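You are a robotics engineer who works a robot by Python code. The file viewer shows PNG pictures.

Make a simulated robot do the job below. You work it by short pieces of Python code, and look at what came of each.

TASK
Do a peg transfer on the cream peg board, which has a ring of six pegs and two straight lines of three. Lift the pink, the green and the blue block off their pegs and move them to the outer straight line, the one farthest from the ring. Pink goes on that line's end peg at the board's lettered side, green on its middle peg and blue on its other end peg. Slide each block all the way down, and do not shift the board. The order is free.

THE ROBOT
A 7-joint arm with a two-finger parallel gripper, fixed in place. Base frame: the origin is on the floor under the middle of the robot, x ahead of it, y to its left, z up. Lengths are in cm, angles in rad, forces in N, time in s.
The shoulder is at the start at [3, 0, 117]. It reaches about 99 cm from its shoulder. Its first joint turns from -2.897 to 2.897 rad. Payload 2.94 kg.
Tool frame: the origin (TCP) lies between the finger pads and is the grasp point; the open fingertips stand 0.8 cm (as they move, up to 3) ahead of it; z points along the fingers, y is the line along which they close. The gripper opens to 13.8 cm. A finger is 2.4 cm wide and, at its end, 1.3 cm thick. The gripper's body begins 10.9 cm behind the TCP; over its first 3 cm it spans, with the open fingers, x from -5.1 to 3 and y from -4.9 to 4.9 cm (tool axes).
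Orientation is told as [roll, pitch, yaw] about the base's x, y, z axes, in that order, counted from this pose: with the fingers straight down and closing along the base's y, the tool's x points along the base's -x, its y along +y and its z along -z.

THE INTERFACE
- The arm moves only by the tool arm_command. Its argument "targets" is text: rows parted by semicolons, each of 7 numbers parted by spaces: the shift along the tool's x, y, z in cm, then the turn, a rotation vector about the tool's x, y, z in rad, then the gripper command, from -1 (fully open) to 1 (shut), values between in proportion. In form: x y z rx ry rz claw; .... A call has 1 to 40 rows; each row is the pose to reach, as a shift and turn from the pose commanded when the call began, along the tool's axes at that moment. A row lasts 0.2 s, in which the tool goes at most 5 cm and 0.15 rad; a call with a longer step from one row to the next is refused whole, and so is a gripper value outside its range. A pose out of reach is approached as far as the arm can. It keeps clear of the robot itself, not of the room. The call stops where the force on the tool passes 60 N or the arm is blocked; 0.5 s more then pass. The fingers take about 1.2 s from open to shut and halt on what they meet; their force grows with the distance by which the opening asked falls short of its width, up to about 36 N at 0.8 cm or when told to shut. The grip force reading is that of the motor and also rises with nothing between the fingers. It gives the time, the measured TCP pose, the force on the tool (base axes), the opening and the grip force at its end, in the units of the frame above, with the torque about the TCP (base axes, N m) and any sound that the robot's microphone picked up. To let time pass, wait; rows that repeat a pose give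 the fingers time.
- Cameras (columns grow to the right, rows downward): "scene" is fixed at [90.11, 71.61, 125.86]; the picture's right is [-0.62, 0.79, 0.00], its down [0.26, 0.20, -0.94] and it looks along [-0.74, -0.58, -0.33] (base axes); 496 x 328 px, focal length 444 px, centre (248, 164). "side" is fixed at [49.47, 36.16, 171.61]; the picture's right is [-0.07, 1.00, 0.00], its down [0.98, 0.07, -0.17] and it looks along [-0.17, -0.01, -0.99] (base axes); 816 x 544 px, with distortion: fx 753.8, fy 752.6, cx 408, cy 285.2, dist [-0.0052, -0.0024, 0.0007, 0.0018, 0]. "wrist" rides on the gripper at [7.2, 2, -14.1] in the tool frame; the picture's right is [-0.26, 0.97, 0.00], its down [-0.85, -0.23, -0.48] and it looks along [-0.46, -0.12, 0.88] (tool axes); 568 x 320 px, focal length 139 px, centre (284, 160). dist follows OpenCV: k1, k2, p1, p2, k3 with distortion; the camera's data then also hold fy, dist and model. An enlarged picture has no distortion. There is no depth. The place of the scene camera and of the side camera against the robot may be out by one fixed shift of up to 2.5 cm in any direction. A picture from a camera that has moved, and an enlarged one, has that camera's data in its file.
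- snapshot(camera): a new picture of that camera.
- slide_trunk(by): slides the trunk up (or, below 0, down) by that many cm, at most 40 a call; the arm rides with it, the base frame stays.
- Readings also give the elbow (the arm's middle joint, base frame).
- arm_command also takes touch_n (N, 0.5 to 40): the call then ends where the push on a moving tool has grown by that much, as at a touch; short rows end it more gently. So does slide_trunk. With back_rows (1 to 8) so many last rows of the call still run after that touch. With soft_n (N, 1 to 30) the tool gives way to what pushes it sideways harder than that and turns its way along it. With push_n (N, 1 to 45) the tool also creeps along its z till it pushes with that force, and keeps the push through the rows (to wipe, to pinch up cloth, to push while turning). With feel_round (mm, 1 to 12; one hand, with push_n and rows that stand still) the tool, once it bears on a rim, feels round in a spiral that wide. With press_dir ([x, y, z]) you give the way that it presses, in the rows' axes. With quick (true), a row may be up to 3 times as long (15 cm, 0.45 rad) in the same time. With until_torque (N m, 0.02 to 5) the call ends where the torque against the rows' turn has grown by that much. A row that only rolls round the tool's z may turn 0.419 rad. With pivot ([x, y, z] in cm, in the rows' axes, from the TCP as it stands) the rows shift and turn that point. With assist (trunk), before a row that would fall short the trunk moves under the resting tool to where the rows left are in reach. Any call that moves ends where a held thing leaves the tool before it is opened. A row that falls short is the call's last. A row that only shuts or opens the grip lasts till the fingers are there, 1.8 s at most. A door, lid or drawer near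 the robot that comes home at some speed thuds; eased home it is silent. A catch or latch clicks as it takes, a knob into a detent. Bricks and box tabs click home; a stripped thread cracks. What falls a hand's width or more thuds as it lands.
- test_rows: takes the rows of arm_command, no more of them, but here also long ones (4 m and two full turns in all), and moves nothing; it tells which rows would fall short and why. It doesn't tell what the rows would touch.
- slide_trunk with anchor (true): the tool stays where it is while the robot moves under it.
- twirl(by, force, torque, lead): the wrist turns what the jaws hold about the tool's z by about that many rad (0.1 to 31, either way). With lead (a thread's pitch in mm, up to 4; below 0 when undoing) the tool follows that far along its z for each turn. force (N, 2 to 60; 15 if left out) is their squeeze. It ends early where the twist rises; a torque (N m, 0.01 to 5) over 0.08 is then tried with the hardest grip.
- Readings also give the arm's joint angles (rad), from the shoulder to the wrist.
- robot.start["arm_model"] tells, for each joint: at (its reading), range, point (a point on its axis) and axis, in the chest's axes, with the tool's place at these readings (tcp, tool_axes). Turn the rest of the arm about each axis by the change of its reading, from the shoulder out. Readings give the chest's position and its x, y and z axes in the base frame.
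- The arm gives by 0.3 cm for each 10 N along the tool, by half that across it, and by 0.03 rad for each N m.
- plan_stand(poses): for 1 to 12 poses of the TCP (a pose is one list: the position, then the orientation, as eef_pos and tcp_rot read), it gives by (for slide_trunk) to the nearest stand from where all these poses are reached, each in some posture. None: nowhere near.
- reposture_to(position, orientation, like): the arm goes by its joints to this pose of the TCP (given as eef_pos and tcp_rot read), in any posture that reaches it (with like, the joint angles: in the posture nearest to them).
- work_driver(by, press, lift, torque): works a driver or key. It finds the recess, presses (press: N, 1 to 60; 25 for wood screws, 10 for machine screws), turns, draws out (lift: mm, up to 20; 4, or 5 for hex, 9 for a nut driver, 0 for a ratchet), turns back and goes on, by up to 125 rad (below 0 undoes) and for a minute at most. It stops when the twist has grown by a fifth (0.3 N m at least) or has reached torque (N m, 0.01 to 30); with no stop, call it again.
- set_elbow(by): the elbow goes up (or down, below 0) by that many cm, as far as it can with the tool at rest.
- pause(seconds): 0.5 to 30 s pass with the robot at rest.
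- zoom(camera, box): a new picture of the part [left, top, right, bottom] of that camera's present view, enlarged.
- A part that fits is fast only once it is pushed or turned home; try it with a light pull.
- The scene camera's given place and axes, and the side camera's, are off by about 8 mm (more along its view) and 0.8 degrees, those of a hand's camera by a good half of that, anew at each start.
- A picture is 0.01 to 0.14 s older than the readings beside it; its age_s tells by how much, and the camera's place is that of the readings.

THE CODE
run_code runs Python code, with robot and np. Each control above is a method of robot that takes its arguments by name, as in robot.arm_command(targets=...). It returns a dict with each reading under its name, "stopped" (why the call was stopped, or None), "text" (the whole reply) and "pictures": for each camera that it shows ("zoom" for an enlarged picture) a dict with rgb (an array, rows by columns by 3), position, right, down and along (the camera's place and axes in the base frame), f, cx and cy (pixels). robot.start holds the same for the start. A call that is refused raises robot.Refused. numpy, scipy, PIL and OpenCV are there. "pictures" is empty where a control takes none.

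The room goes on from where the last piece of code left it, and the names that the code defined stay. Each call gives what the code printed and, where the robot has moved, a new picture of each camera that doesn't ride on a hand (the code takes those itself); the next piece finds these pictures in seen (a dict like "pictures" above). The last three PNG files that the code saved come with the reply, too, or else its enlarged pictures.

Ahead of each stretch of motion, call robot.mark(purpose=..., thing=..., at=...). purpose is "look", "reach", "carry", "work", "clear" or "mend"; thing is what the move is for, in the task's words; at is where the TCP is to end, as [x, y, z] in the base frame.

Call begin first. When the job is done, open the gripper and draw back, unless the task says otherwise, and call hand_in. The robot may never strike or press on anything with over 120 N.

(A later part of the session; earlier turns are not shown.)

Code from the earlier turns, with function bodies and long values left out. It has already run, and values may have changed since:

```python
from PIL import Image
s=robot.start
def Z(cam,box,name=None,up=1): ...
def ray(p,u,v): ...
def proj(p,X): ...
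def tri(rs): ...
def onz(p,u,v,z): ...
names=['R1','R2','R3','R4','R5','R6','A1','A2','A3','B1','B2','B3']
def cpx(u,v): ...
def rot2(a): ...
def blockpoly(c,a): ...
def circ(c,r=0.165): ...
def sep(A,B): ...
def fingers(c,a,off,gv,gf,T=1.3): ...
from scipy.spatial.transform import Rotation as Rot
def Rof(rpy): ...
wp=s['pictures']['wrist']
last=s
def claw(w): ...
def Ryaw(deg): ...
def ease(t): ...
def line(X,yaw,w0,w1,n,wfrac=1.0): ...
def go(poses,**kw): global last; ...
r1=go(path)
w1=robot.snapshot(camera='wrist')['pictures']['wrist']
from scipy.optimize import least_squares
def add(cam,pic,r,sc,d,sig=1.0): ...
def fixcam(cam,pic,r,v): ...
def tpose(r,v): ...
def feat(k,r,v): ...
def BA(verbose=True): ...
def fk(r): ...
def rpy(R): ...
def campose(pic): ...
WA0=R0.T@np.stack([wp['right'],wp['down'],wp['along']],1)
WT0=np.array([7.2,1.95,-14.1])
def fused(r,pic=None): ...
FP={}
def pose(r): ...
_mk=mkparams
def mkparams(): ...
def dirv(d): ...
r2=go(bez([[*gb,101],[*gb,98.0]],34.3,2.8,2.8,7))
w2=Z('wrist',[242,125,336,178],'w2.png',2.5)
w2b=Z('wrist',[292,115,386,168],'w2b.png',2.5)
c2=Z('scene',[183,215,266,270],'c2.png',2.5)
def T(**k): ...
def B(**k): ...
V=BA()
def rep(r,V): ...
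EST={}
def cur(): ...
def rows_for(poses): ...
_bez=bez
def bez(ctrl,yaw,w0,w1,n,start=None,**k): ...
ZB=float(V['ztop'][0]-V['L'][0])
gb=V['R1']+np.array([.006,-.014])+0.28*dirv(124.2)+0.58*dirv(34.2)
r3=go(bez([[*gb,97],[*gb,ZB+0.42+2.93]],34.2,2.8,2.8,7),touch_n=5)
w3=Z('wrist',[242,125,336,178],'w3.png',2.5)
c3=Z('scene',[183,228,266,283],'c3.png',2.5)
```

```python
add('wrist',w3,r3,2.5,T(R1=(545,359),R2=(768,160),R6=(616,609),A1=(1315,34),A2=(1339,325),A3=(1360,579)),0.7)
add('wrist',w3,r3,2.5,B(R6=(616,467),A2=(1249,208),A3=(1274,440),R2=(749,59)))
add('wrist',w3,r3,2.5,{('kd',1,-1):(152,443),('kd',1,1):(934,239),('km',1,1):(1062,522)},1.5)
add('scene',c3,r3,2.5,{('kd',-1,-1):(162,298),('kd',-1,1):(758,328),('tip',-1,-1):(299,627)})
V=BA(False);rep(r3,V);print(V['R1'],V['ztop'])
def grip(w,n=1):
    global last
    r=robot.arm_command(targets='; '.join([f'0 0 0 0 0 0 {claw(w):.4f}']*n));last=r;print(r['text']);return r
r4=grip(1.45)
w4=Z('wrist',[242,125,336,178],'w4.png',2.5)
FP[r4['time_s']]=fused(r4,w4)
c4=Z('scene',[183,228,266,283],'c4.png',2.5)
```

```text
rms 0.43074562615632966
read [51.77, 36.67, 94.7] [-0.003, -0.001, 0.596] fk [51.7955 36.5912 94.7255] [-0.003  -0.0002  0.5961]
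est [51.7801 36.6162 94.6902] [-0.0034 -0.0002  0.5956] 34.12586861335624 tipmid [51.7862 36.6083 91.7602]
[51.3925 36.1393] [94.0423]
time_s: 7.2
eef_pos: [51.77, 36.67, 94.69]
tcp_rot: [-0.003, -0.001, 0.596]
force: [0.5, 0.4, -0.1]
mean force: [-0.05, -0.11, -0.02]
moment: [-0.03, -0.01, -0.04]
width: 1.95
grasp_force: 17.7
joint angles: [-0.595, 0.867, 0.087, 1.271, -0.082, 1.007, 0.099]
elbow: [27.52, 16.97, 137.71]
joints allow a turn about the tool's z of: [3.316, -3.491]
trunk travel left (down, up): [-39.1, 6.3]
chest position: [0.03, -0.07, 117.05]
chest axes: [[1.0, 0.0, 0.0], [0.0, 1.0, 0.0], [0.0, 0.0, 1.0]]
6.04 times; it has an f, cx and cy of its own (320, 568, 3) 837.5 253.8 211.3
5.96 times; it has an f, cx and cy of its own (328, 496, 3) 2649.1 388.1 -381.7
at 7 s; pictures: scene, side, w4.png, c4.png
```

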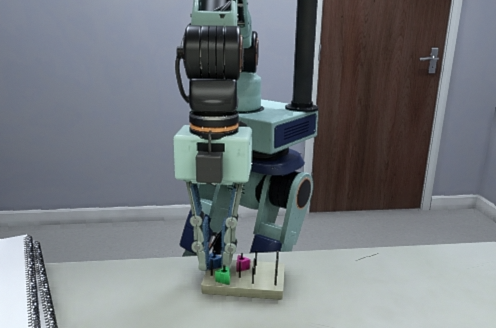

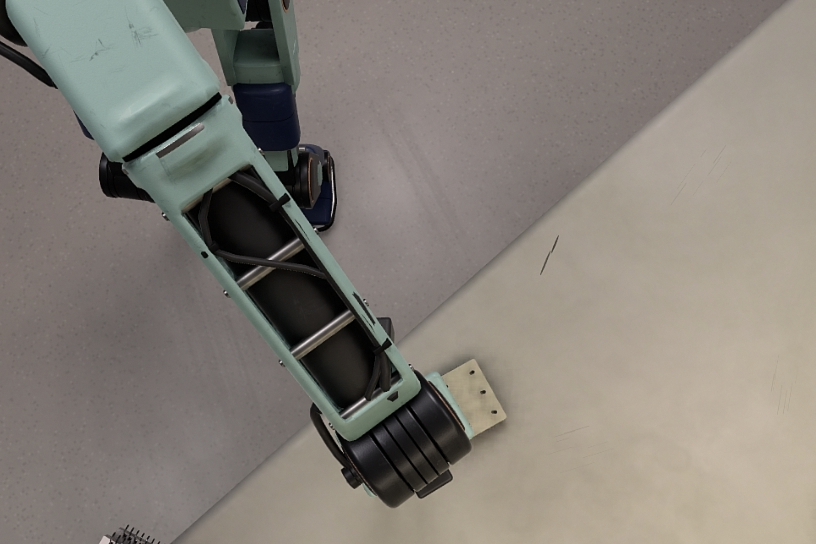

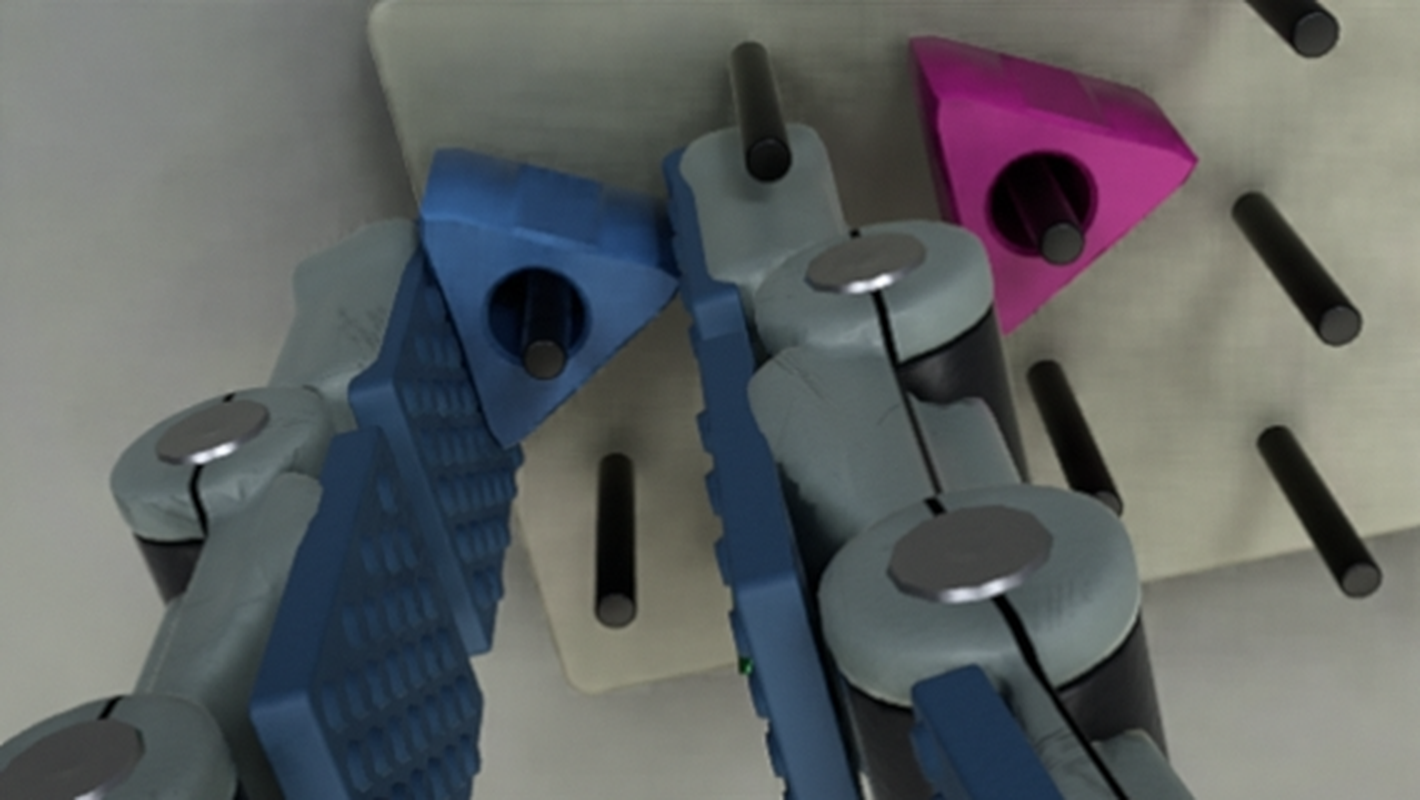

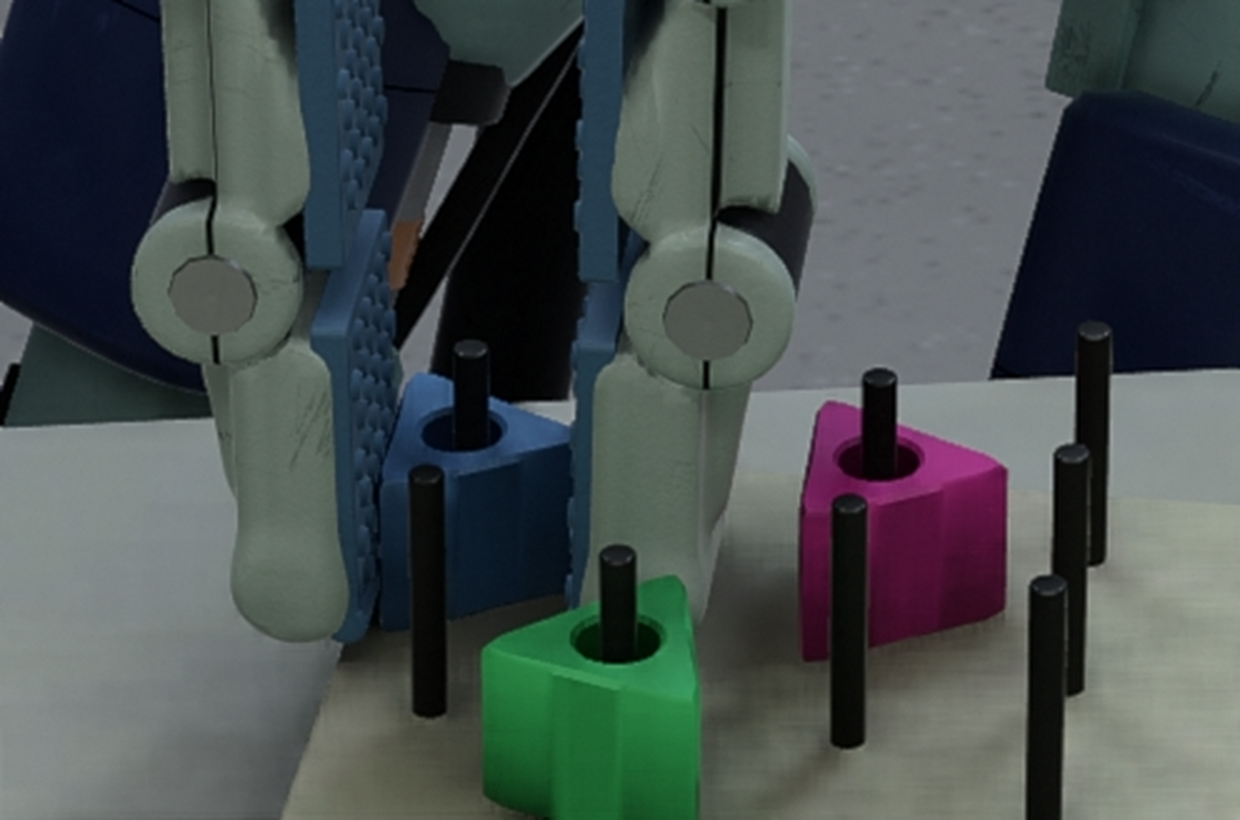

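```python
EST[r4['time_s']]=tpose(r3,V)
def hole_tool(r,wpic,wuv,cpic,cuv,sc=2.5):
    X,e=tri([ray(fixcam('wrist',wpic,r,V),wuv[0]/sc,wuv[1]/sc),ray(fixcam('scene',cpic,r,V),cuv[0]/sc,cuv[1]/sc)])
    p,R=tpose(r,V);h=R.T@(X-p);print('hole',X,np.round(e,3),'tool',h);return h
hb=hole_tool(r3,w4,(539,318),c4,(462,430))
ZB=float(V['ztop'][0]-V['L'][0]);ZP=float(V['ztop'][0])
def carry(src,dst,h,yaw,w,lift=3.2,hover=3.15,arc=1.8,n1=7,n2=12):
    p,R=cur();y0=np.degrees(rpy(R)[2])
    a=np.r_[src-(Ryaw(y0)@h)[:2],p[2]+lift]
    out=[]
    for i in range(1,n1+1):
        t=i/n1;e=t**1.5
        X=p+(a-p)*np.array([min(1,2*t),min(1,2*t),e])
        out.append((X,R,w))
    b=np.r_[dst-(Ryaw(yaw)@h)[:2],p[2]+hover]
    C=np.array([a,a+[0,0,arc],b+[0,0,arc],b]);rv=Rot.from_matrix(R.T@Ryaw(yaw)).as_rotvec()
    for i in range(1,n2+1):
        t=i/n2;e=0.65*ease(t)+0.35*(1-(1-t)**2);Q=C.copy()
        while len(Q)>1: Q=Q[:-1]*(1-e)+Q[1:]*e
        out.append((Q[0],R@Rot.from_rotvec(rv*ease(t)).as_matrix(),w))
    return out
path=carry(V['R1'],V['B3'],hb,92.2,1.45)
for X,R,w in path: print(X,round(np.degrees(rpy(R)[2]),1))
print(robot.test_rows(targets=rows_for(path))['text'])
zg=cur()[0][2]
robot.mark(purpose='carry',thing='blue block',at=[float(x) for x in (*path[-1][0][:2],zg)])
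r5=go(path)
w5=Z('wrist',[232,115,326,168],'w5.png',2.5)
FP[r5['time_s']]=fused(r5,w5)
c5=Z('scene',[226,226,309,281],'c5.png',2.5)
```

```text
hole [51.4618 36.0777 93.1446] [0.001 0.001] tool [ 0.566  -0.2619  1.5464]
[51.7612 36.6326 94.863 ] 34.1
[51.7424 36.6491 95.1789] 34.1
[51.7235 36.6655 95.588 ] 34.1
[51.7141 36.6737 96.0724] 34.1
[51.7141 36.6737 96.622 ] 34.1
[51.7141 36.6737 97.2296] 34.1
[51.7141 36.6737 97.8902] 34.1
[51.6805 36.8019 98.235 ] 35.3
[51.5533 37.2877 98.5945] 38.4
[51.3126 38.207  98.9071] 43.2
[50.9695 39.5171 99.1238] 49.2
[50.5631 41.0693 99.2137] 56.0
[50.1486 42.6522 99.1673] 63.2
[49.7822 44.0513 98.9965] 70.4
[49.5052 45.1092 98.7334] 77.1
[49.3331 45.7666 98.4266] 83.1
[49.2528 46.073  98.1351] 87.9
[49.2305 46.1582 97.9211] 91.1
[49.2288 46.1647 97.8402] 92.2
every row is in reach
time_s: 11.1
eef_pos: [49.08, 46.02, 97.94]
tcp_rot: [0.004, 0.002, 1.592]
force: [0.1, 0.4, -0.4]
moment: [-0.01, 0.0, 0.0]
width: 1.43
grasp_force: 0.0
joint angles: [-0.648, 0.981, 0.297, 0.981, -0.258, 1.215, -0.682]
elbow: [27.65, 20.01, 134.22]
joints allow a turn about the tool's z of: [4.014, -2.618]
trunk travel left (down, up): [-39.1, 6.3]
chest position: [0.03, -0.07, 117.05]
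chest axes: [[1.0, 0.0, -0.0001], [0.0, 1.0, 0.0], [0.0001, 0.0, 1.0]]
heard: thud, thud
stopped in row 19: the held thing left the tool; the commanded pose is now the measured one
6.04 times; it has an f, cx and cy of its own (320, 568, 3) 837.5 314.2 271.7
5.96 times; it has an f, cx and cy of its own (328, 496, 3) 2649.1 131.7 -369.7
at 12 s; pictures: scene, side, w5.png, c5.png
```

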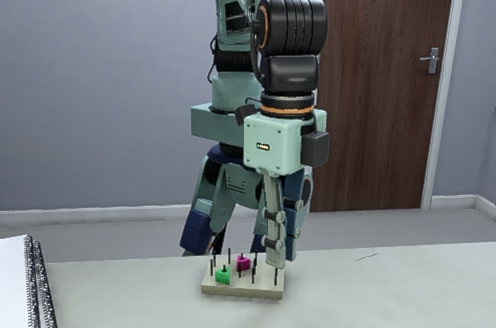

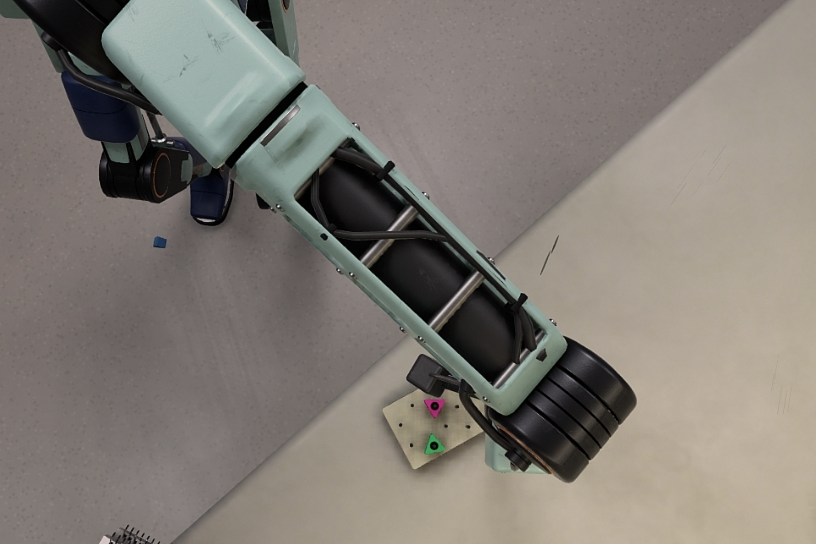

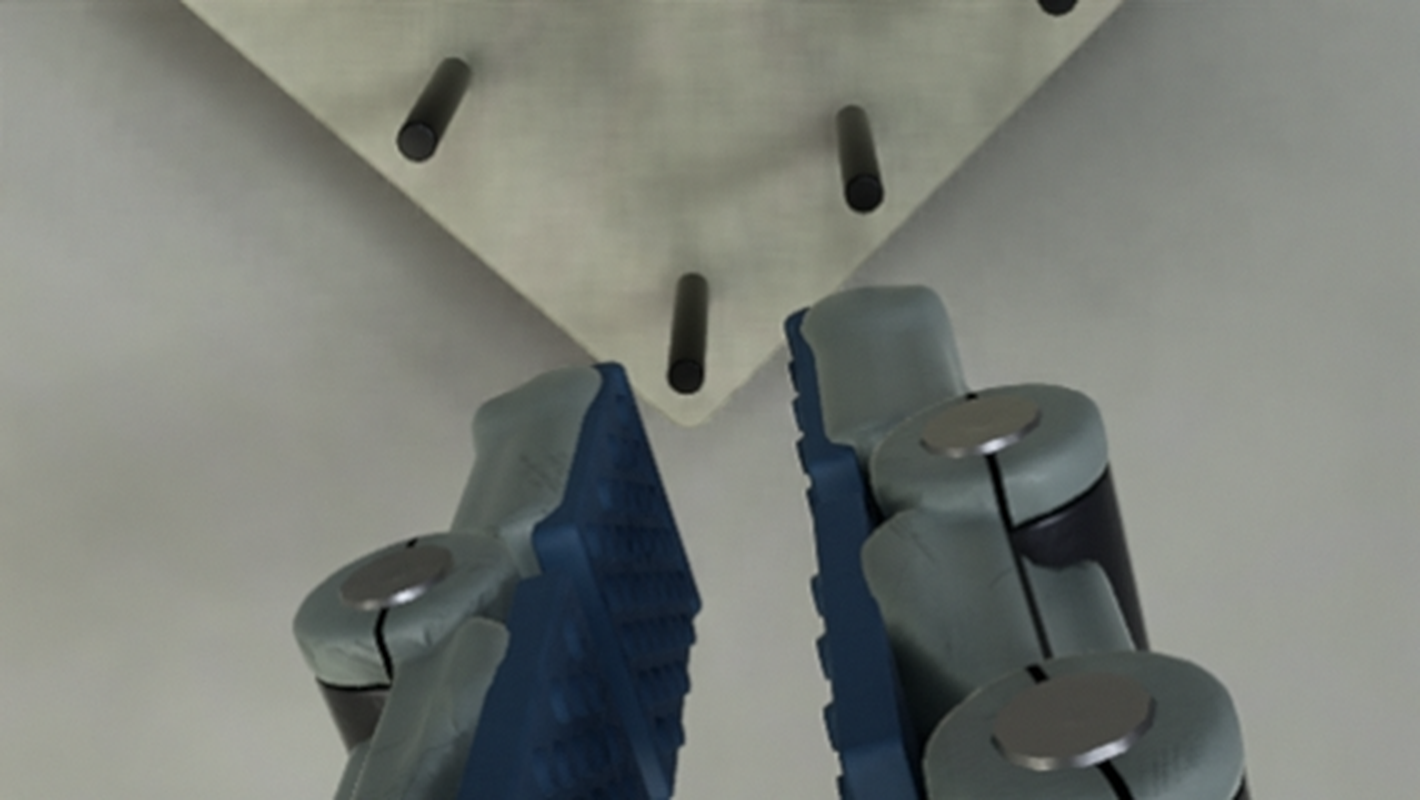

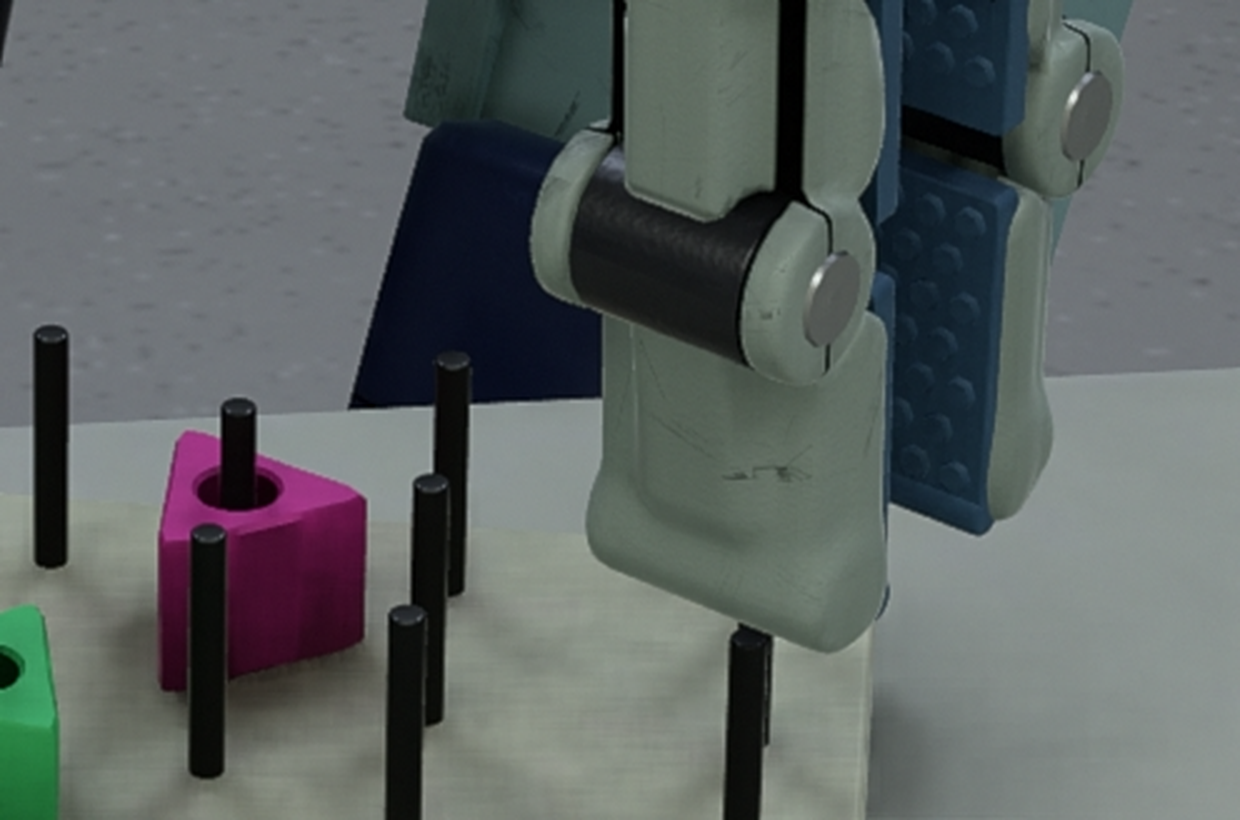

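```python
sd=robot.snapshot(camera='side');print(sd['text'])
Image.fromarray(sd['pictures']['side']['rgb']).save('s6.png')
wf=robot.snapshot(camera='wrist')['pictures']['wrist']
Image.fromarray(wf['rgb']).resize((1420,800),Image.LANCZOS).save('w6.png')
s6=Z('side',[92,197,228,287],'s6z.png',1.5)
```

```text
taken
5.96 times; it has an f, cx and cy of its own (542, 816, 3) 4495.1 1891.1 530.1
at 12 s; pictures: s6.png, w6.png, s6z.png
```

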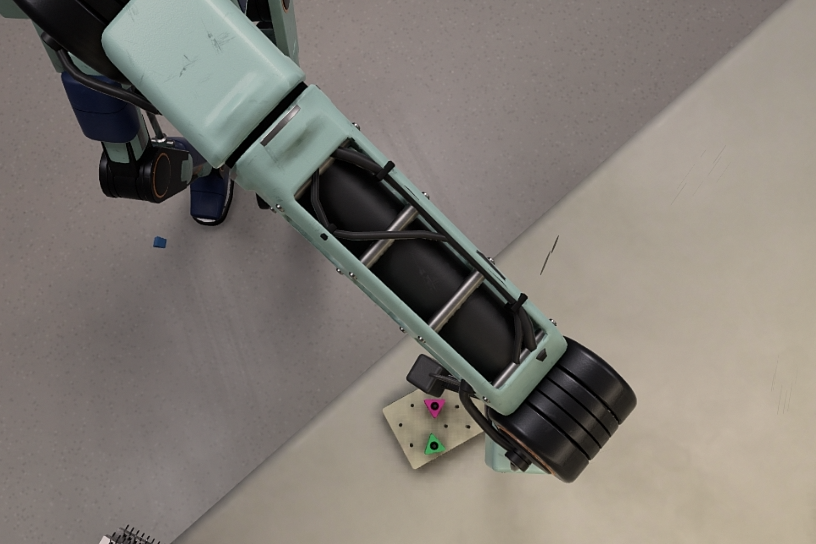

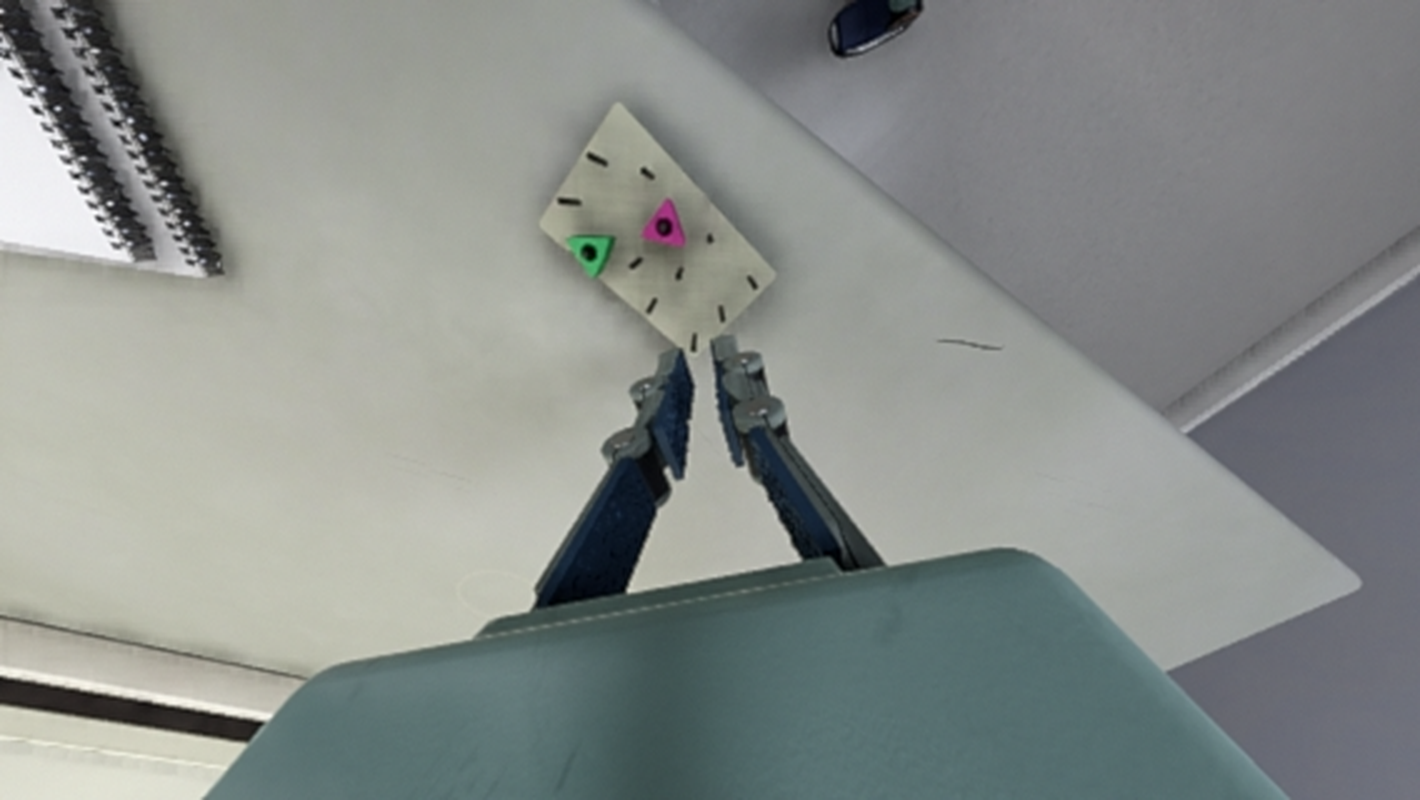

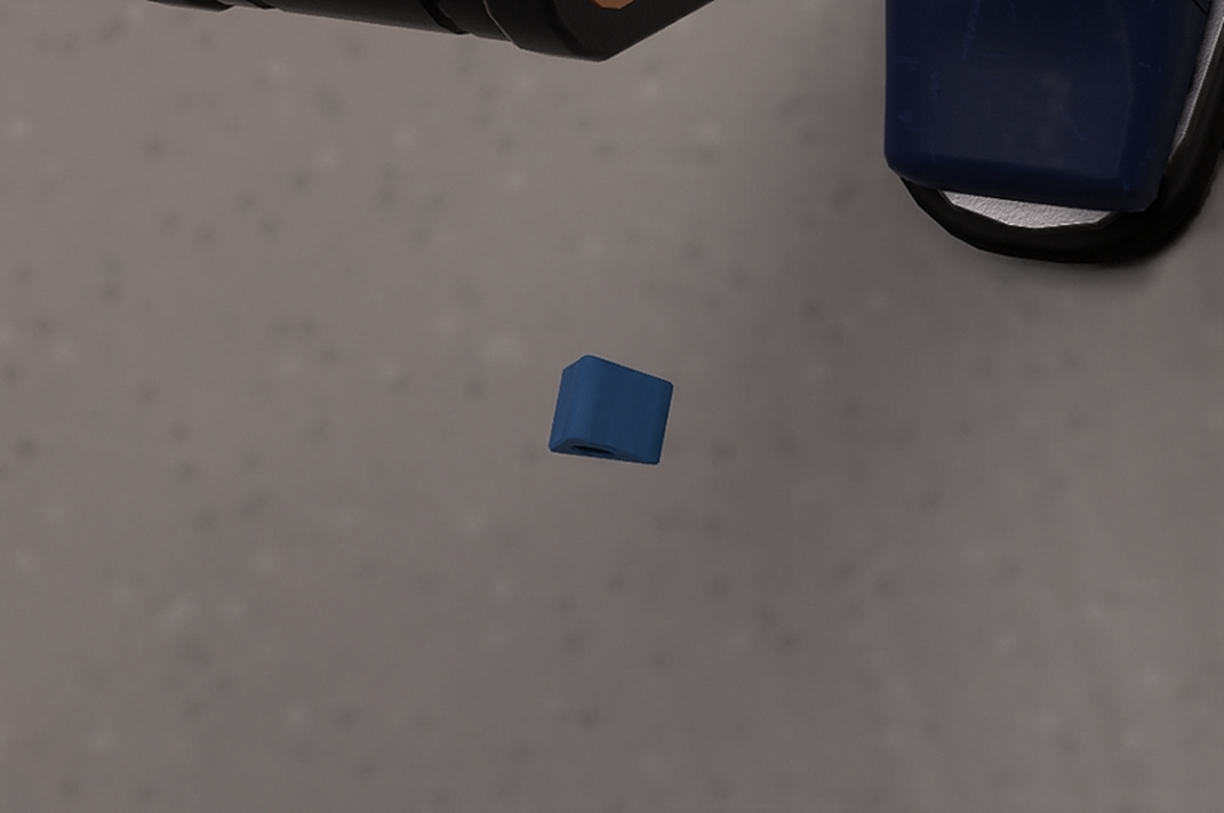

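```python
r6=robot.pause(seconds=1.0);last=r6;print(r6['text'])
sd=robot.snapshot(camera='side')['pictures']['side']
Image.fromarray(sd['rgb']).resize((1632,1088),Image.LANCZOS).save('s6.png')
```

```text
time_s: 12.8
eef_pos: [49.09, 46.02, 97.94]
tcp_rot: [0.003, 0.0, 1.589]
force: [-0.2, -0.4, -0.1]
mean force: [0.04, -0.05, -0.13]
moment: [0.0, 0.0, 0.0]
width: 1.43
grasp_force: 0.0
joint angles: [-0.646, 0.981, 0.297, 0.983, -0.258, 1.215, -0.681]
elbow: [27.65, 20.01, 134.22]
trunk travel left (down, up): [-39.1, 6.3]
chest position: [0.03, -0.07, 117.05]
chest axes: [[1.0, 0.0, 0.0], [0.0, 1.0, 0.0], [0.0, 0.0, 1.0]]
at 13 s; pictures: scene, side, s6.png
```

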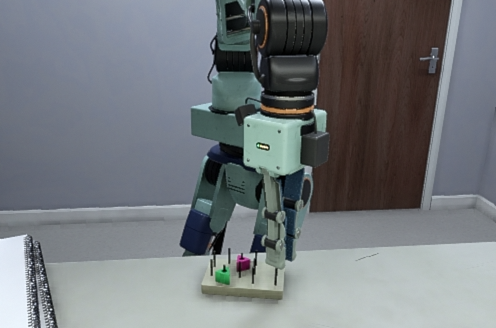

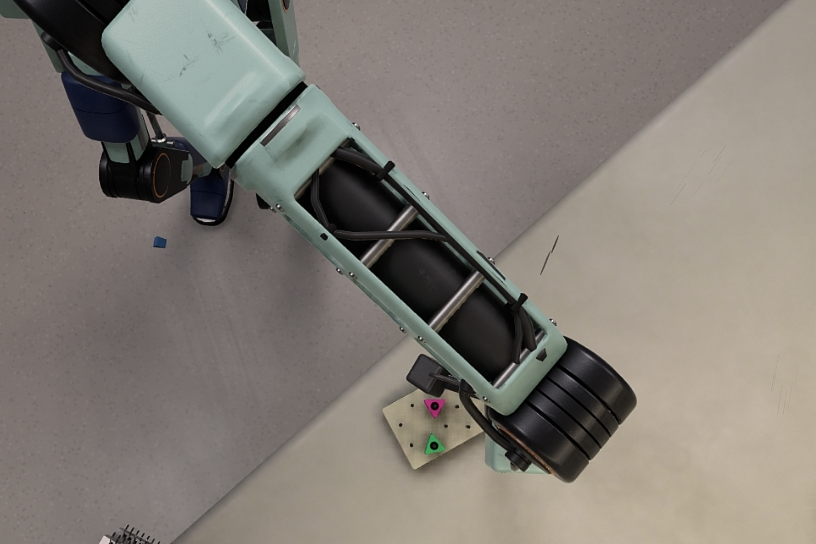

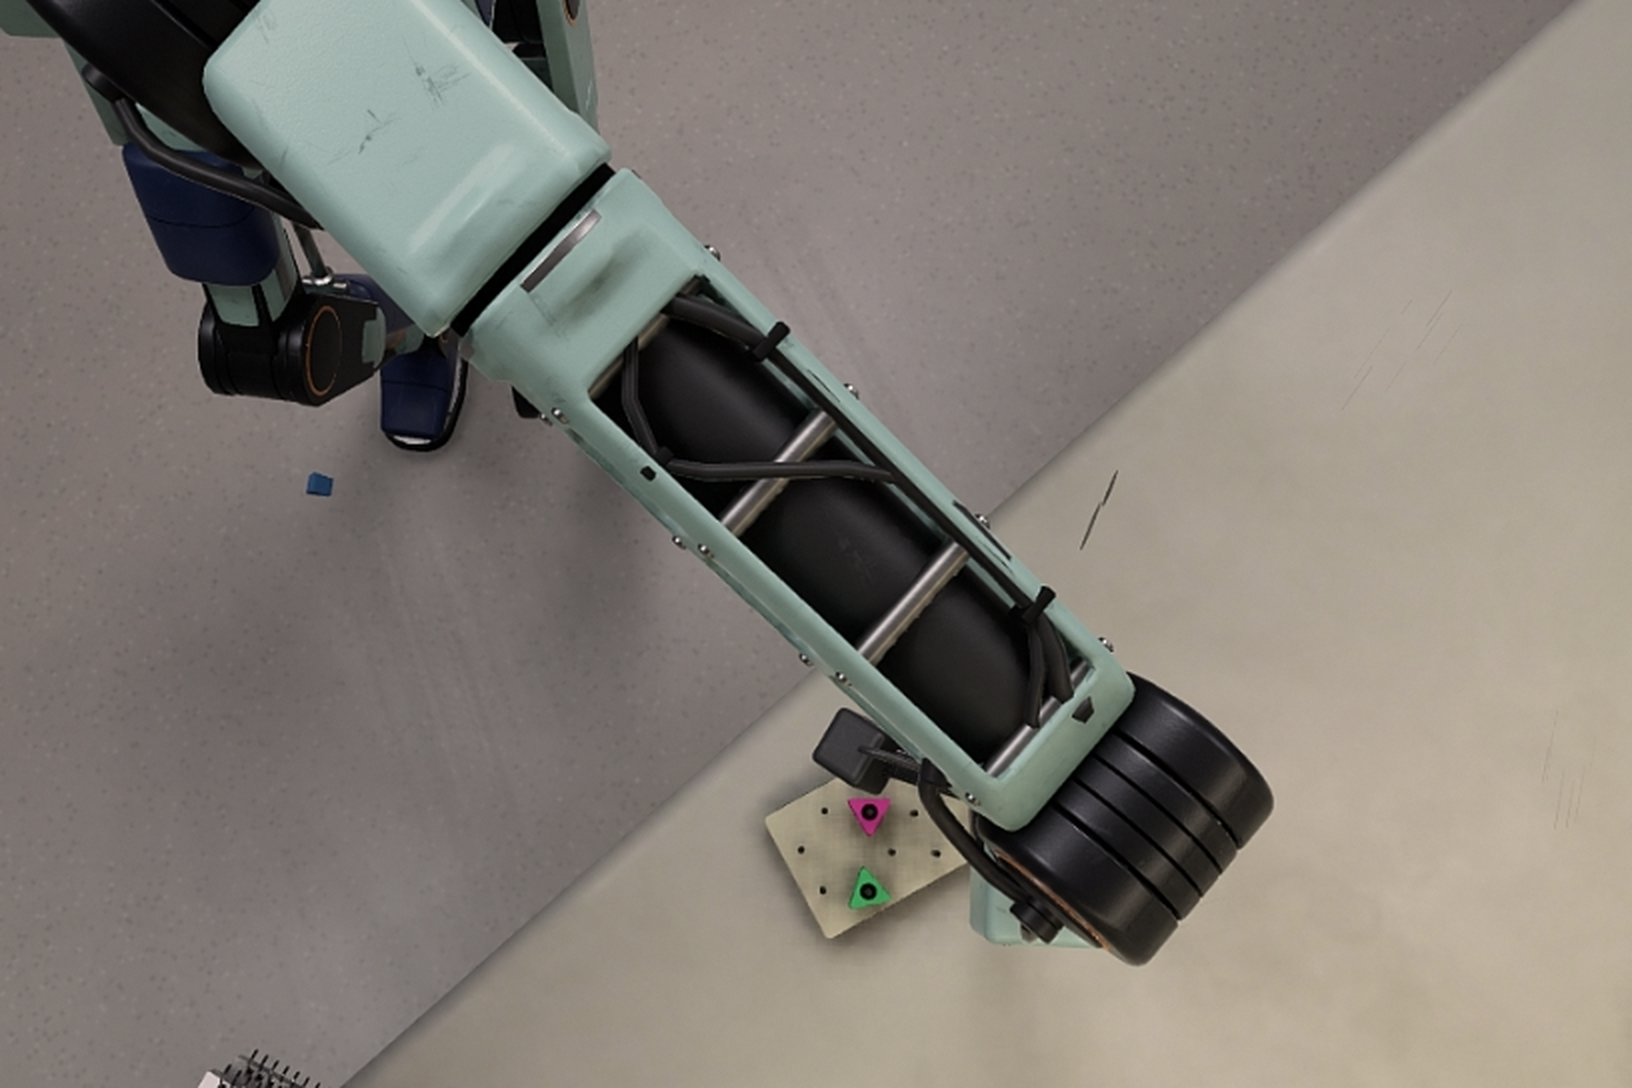

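```python
sd0=s['pictures']['side']
a=fixcam('side',sd0,s,V);b=fixcam('wrist',wp,s,V)
print('left toe',tri([ray(a,317,231),ray(b,260,64)]))
print('right toe',tri([ray(a,209,225),ray(b,234,70)]))
print('right knee',tri([ray(a,135,190),ray(b,209,70)]))
q=fixcam('side',s6,s,V)
uv=np.array([(563,370),(549,450),(673,383),(659,463),(587,356),(578,438)])/1.5
def mdl(x):
    R=Rot.from_euler('z',x[3]).as_matrix();H=0.81
    return np.array([[-H,-1.09,.08],[H,-1.09,.08],[-H,1.09,.08],[H,1.09,.08],[-H,0,1.97],[H,0,1.97]])@R.T+x[:3]
so=least_squares(lambda x:(proj(q,mdl(x))-uv).ravel(),[20,-10,30,0]);print(so.x,so.fun)
print('if on z=0',onz(q,611/1.5,416/1.5,0))
Image.fromarray(wp['rgb'][0:120,120:340]).resize((1320,720),Image.LANCZOS).save('w0c.png')
sc=robot.snapshot(camera='scene')['pictures']['scene']
print(proj(fixcam('scene',sc,s,V),so.x[:3]), proj(fixcam('wrist',wf,r5,V),so.x[:3]))
```

```text
left toe (array([ 8.8922,  9.475 , -6.1017]), [np.float64(2.624218134542952), np.float64(2.624218134542946)])
right toe (array([  7.9934, -14.5248,  -6.3171]), [np.float64(0.13880944263752712), np.float64(0.13880944263751413)])
right knee (array([  7.7796, -22.9685,  20.4928]), [np.float64(0.19775531646292951), np.float64(0.1977553164629303)])
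[23.0933 -9.0249 41.2148 -0.0471] [ 0.9349  1.1835  1.31    0.8605  0.1147  0.1448  0.635  -0.1442  0.0527
 -0.5481 -3.0028 -1.466 ]
if on z=0 [ 14.4082 -23.7056   0.    ]
[166.9207 324.0837] [ 323.0229 -141.5506]
at 13 s; pictures: w0c.png
```

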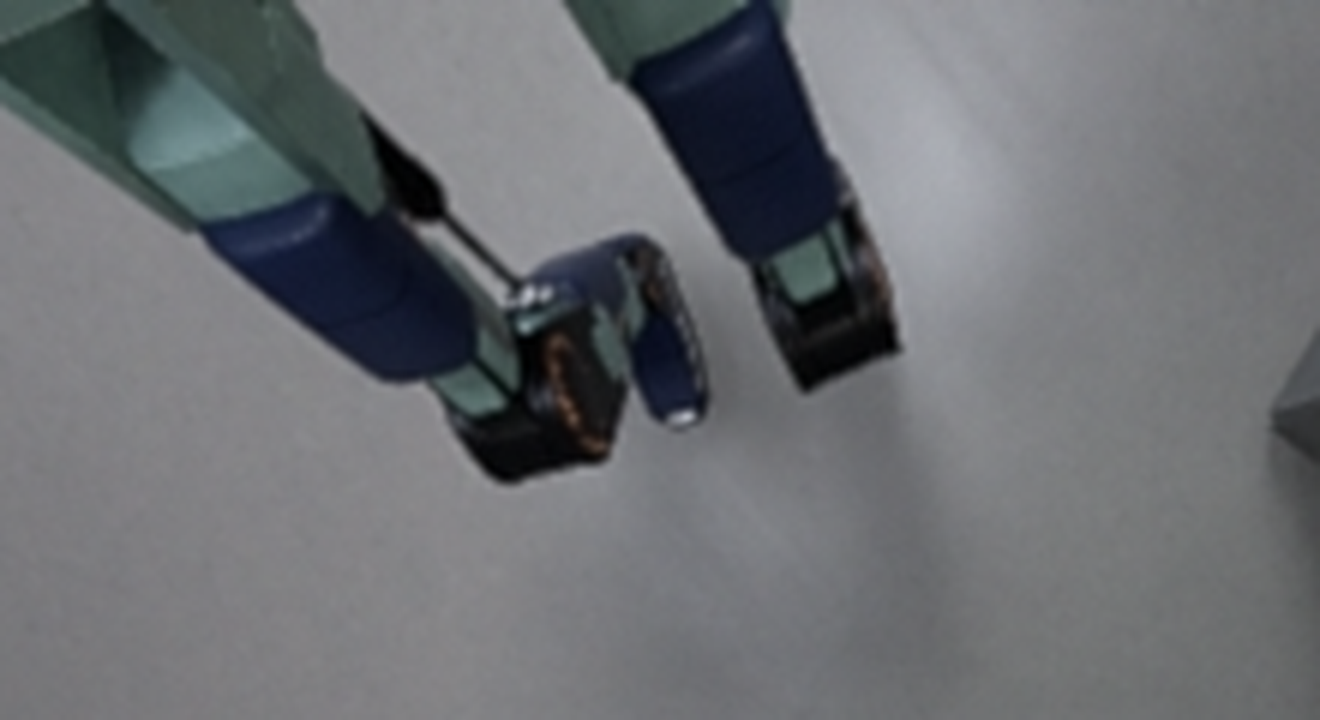

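```python
for X in ([23,-9,70],[23,-9,55],[23,-9,48],[23,-9,45],[23,-9,44],[23,-9,43],[23,-9,41],[23,-9,38],[22,-11,33],[20,-13,28],[14.4,-23.7,3.5]):
    for yaw in (87,-93):
        try:
            a=robot.plan_stand(poses=[[*X,0,0,float(np.radians(yaw))]])['text']
        except robot.Refused as e: a='REF '+str(e)
        print(X,yaw,a)
```

```text
[23, -9, 70] 87 by: 0.0
[23, -9, 70] -93 by: 0.0
[23, -9, 55] 87 by: None
[23, -9, 55] -93 by: None
[23, -9, 48] 87 by: None
[23, -9, 48] -93 by: None
[23, -9, 45] 87 by: None
[23, -9, 45] -93 by: None
[23, -9, 44] 87 by: None
[23, -9, 44] -93 by: None
[23, -9, 43] 87 by: None
[23, -9, 43] -93 by: None
[23, -9, 41] 87 by: None
[23, -9, 41] -93 by: None
[23, -9, 38] 87 by: None
[23, -9, 38] -93 by: None
[22, -11, 33] 87 by: None
[22, -11, 33] -93 by: None
[20, -13, 28] 87 by: None
[20, -13, 28] -93 by: None
[14.4, -23.7, 3.5] 87 by: None
[14.4, -23.7, 3.5] -93 by: None
at 13 s; pictures: scene, side
```

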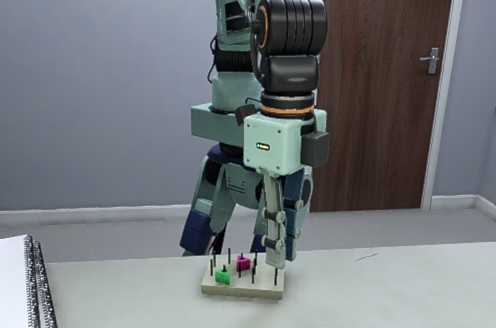

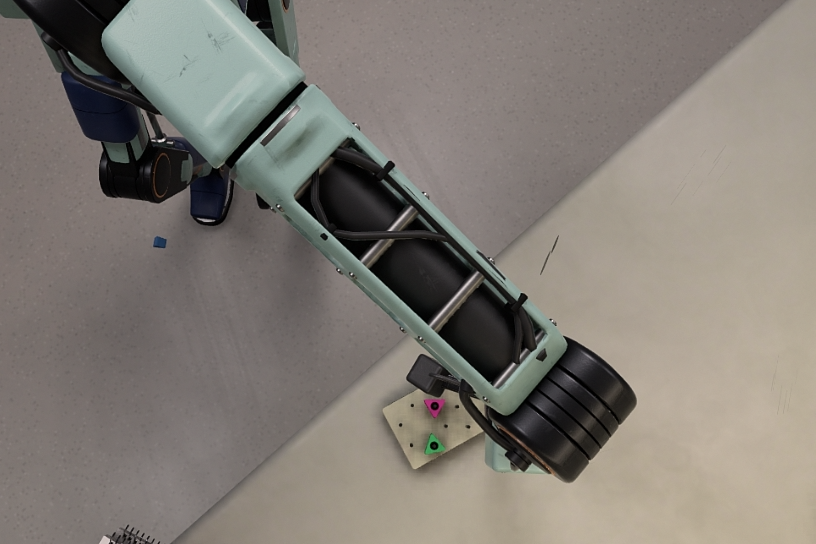

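```python
import time
t0=time.time()
for z in (60,50,44):
    ps_=[([35,15,104],Ryaw(87),3),([32,-9,95],Ryaw(87),3),([28,-9,70],Ryaw(87),3),([23,-9,z],Ryaw(87),3)]
    print(z,robot.test_rows(targets=rows_for(ps_))['text'])
def PS(X,R):
    try: return robot.plan_stand(poses=[[float(x) for x in (*X,*rpy(R))]])['text']
    except robot.Refused as e: return 'REF '+str(e)
for x in (28,33,38,45):
    print(x,[ (z,PS([x,-9,z],Ryaw(87))) for z in (55,44,30,10)])
print(time.time()-t0)
```

```text
60 every row is in reach
50 would fall short: row 4 (row 4: the arm would meet the robot's body; short by 2.7 cm and 0.0 rad; no clear posture reaches the last pose from here; with assist the robot looks for a place from which the rows are in reach)
44 would fall short: row 4 (row 4: the arm would meet the robot's body; short by 5.4 cm and 0.0 rad; no clear posture reaches the last pose from here; with assist the robot looks for a place from which the rows are in reach)
28 [(55, 'by: 0.0'), (44, 'by: None'), (30, 'by: None'), (10, 'by: None')]
33 [(55, 'by: 0.0'), (44, 'by: 0.0'), (30, 'by: -20.0'), (10, 'by: -30.0')]
38 [(55, 'by: 0.0'), (44, 'by: -10.0'), (30, 'by: -20.0'), (10, 'by: -30.0')]
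45 [(55, 'by: 0.0'), (44, 'by: -10.0'), (30, 'by: -30.0'), (10, 'by: -30.0')]
5.969531297683716
at 13 s; pictures: scene, side
```

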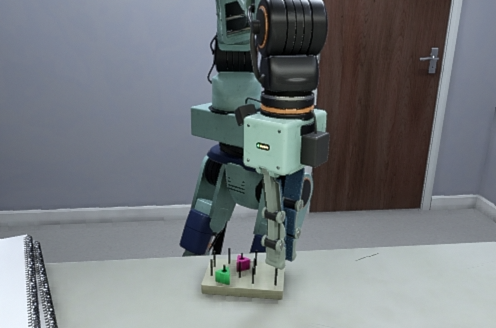

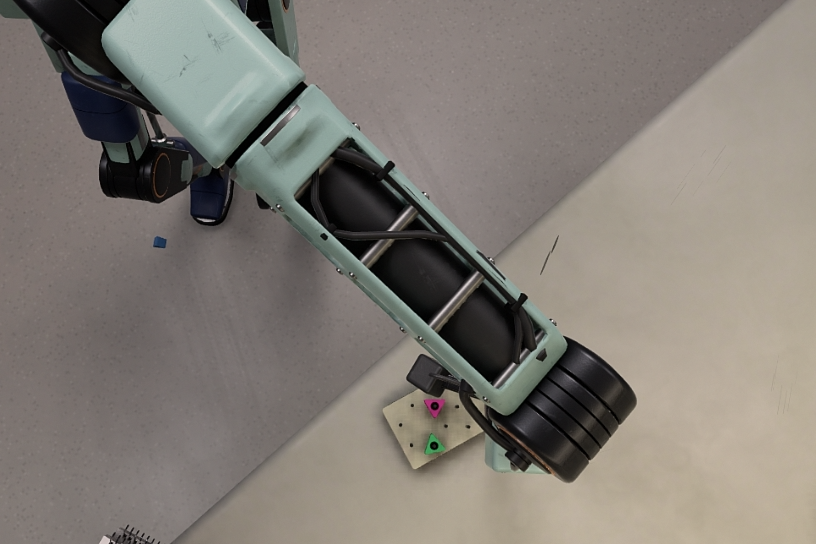

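```python
def Rt(yaw,tilt,az):
    # tool leaning so that the wrist moves toward azimuth az
    ax=np.array([-np.sin(np.radians(az)),np.cos(np.radians(az)),0])
    return Rot.from_rotvec(ax*np.radians(tilt)).as_matrix()@Ryaw(yaw)
def minz(x,y,R,lo=36,hi=62,n=6):
    f=lambda z:'None' not in PS(np.array([x,y,z])-2.93*R[:,2],R)
    if not f(hi): return None
    for i in range(n):
        m=(lo+hi)/2
        if f(m): hi=m
        else: lo=m
    return round(hi,1),PS(np.array([x,y,hi])-2.93*R[:,2],R)
t0=time.time()
for yaw in (87,0):
    for tilt in (0,15,30,50,70):
        print(yaw,tilt,minz(23,-9,Rt(yaw,tilt,0)),round(time.time()-t0))
```

```text
87 0 (55.1, 'by: 0.0') 1
87 15 (43.7, 'by: 0.0') 2
87 30 (44.1, 'by: -10.0') 3
87 50 (44.5, 'by: -20.0') 4
87 70 (44.9, 'by: -30.0') 5
0 0 (44.5, 'by: -20.0') 6
0 15 (43.7, 'by: 0.0') 7
0 30 (43.7, 'by: -10.0') 8
0 50 (44.1, 'by: -20.0') 9
0 70 (44.5, 'by: -30.0') 10
at 13 s; pictures: scene, side
```

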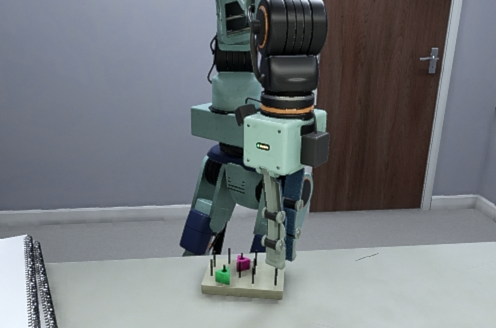

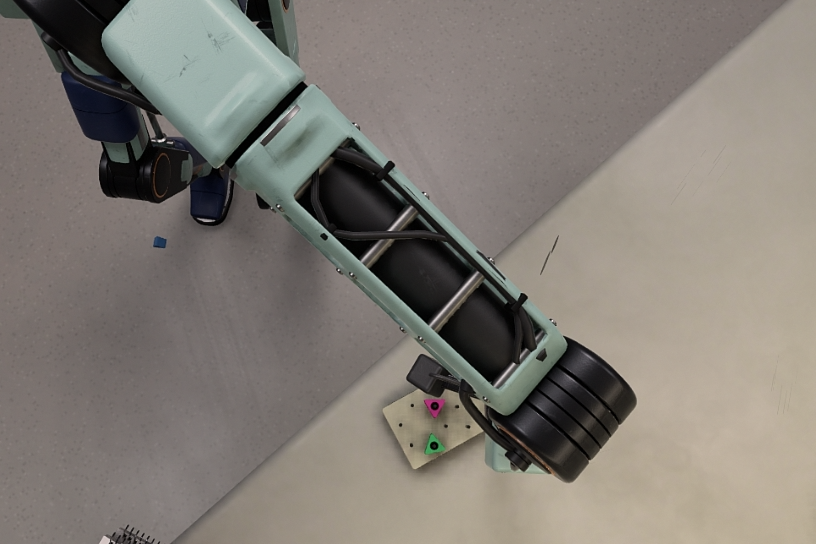

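```python
PB={n:V[n].copy() for n in names}
pegs={n:circ(PB[n]) for n in ['A1','A2','A3','B1','B2','B3']}
def place_clear(peg,a,off,others,g=0.2,Tp=1.6,disp=0):
    c=PB[peg]+disp*dirv(32.2);a=np.radians(a)
    d=[(min(sep(f,o) for f in fingers(c,a,off,g,g,Tp)),m) for m,o in pegs.items() if m!=peg]
    for m,o in others.items():
        d.append((min(sep(f,o) for f in fingers(c,a,off,g,g)),'f-'+m));d.append((sep(blockpoly(c,a),o),'b-'+m))
    return min(d)
print('pink',[(a,round(float(place_clear('B1',a,-0.45,{})[0]),2)) for a in range(-100,150,10)])
for ap in (-30,-20,-10,0,100,110,120,130):
    pk={'pink':blockpoly(PB['B1'],np.radians(ap))}
    best=sorted([(round(float(place_clear('B2',a,o,pk)[0]),2),a,o) for a in range(60,360,4) for o in (0,0.15)],reverse=True)[:4]
    print(ap,round(float(place_clear('B1',ap,-0.45,{})[0]),2),best)
for ag in (100,110,116,122,130,140):
    gr={'green':blockpoly(PB['B2'],np.radians(ag))}
    best=sorted([(round(float(place_clear('B3',a,o,gr)[0]),2),a,o) for a in range(0,360,4) for o in (-0.25,0,0.25)],reverse=True)[:5]
    print('green',ag,best)
```

```text
pink [(-100, 0.79), (-90, 0.73), (-80, 0.26), (-70, -0.21), (-60, -0.14), (-50, -0.17), (-40, -0.29), (-30, -0.37), (-20, 0.08), (-10, 0.48), (0, 0.31), (10, -0.04), (20, -0.43), (30, -0.82), (40, -0.95), (50, -1.04), (60, -0.74), (70, -0.41), (80, -0.11), (90, -0.06), (100, 0.19), (110, 0.35), (120, 0.42), (130, 0.39), (140, 0.31)]
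-30 -0.37 [(0.42, 124, 0), (0.39, 120, 0), (0.32, 116, 0), (0.31, 128, 0)]
-20 0.08 [(0.35, 128, 0), (0.33, 132, 0), (0.3, 124, 0), (0.24, 120, 0)]
-10 0.48 [(0.33, 136, 0), (0.3, 132, 0), (0.27, 140, 0), (0.24, 128, 0)]
0 0.31 [(0.29, 136, 0.15), (0.29, 136, 0), (0.27, 140, 0), (0.25, 132, 0)]
100 0.19 [(0.35, 128, 0), (0.33, 132, 0), (0.3, 124, 0), (0.24, 120, 0)]
110 0.35 [(0.33, 136, 0), (0.3, 132, 0), (0.27, 140, 0), (0.24, 128, 0)]
120 0.42 [(0.29, 136, 0.15), (0.29, 136, 0), (0.27, 140, 0), (0.25, 132, 0)]
130 0.39 [(0.27, 140, 0.15), (0.27, 140, 0), (0.24, 136, 0.15), (0.24, 136, 0)]
green 100 [(0.4, 128, -0.25), (0.4, 124, -0.25), (0.37, 132, -0.25), (0.37, 120, -0.25), (0.35, 128, 0)]
green 110 [(0.37, 132, -0.25), (0.33, 136, 0), (0.33, 136, -0.25), (0.32, 128, -0.25), (0.3, 132, 0)]
green 116 [(0.33, 136, -0.25), (0.32, 148, -0.25), (0.3, 132, -0.25), (0.29, 136, 0), (0.27, 140, 0)]
green 122 [(0.33, 152, -0.25), (0.32, 148, -0.25), (0.27, 140, 0), (0.27, 140, -0.25), (0.26, 136, 0)]
green 130 [(0.34, 152, -0.25), (0.32, 148, -0.25), (0.27, 140, 0), (0.27, 140, -0.25), (0.25, 144, -0.25)]
green 140 [(0.32, 152, -0.25), (0.32, 148, -0.25), (0.27, 140, 0), (0.27, 140, -0.25), (0.25, 144, -0.25)]
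at 13 s; pictures: none, as the robot has not moved
```

```python
w6=Z('wrist',[205,66,299,119],'w6a.png',2.5)
w6b=Z('wrist',[232,97,326,150],'w6b.png',2.5)
FP[r6['time_s']]=fused(r6,w6)
c6=Z('scene',[226,226,309,281],'c6.png',2.5)
```

```text
6.04 times; it has an f, cx and cy of its own (320, 568, 3) 837.5 477.2 567.5
6.04 times; it has an f, cx and cy of its own (320, 568, 3) 837.5 314.2 380.4
5.96 times; it has an f, cx and cy of its own (328, 496, 3) 2649.1 131.7 -369.7
at 13 s; pictures: w6a.png, w6b.png, c6.png
```

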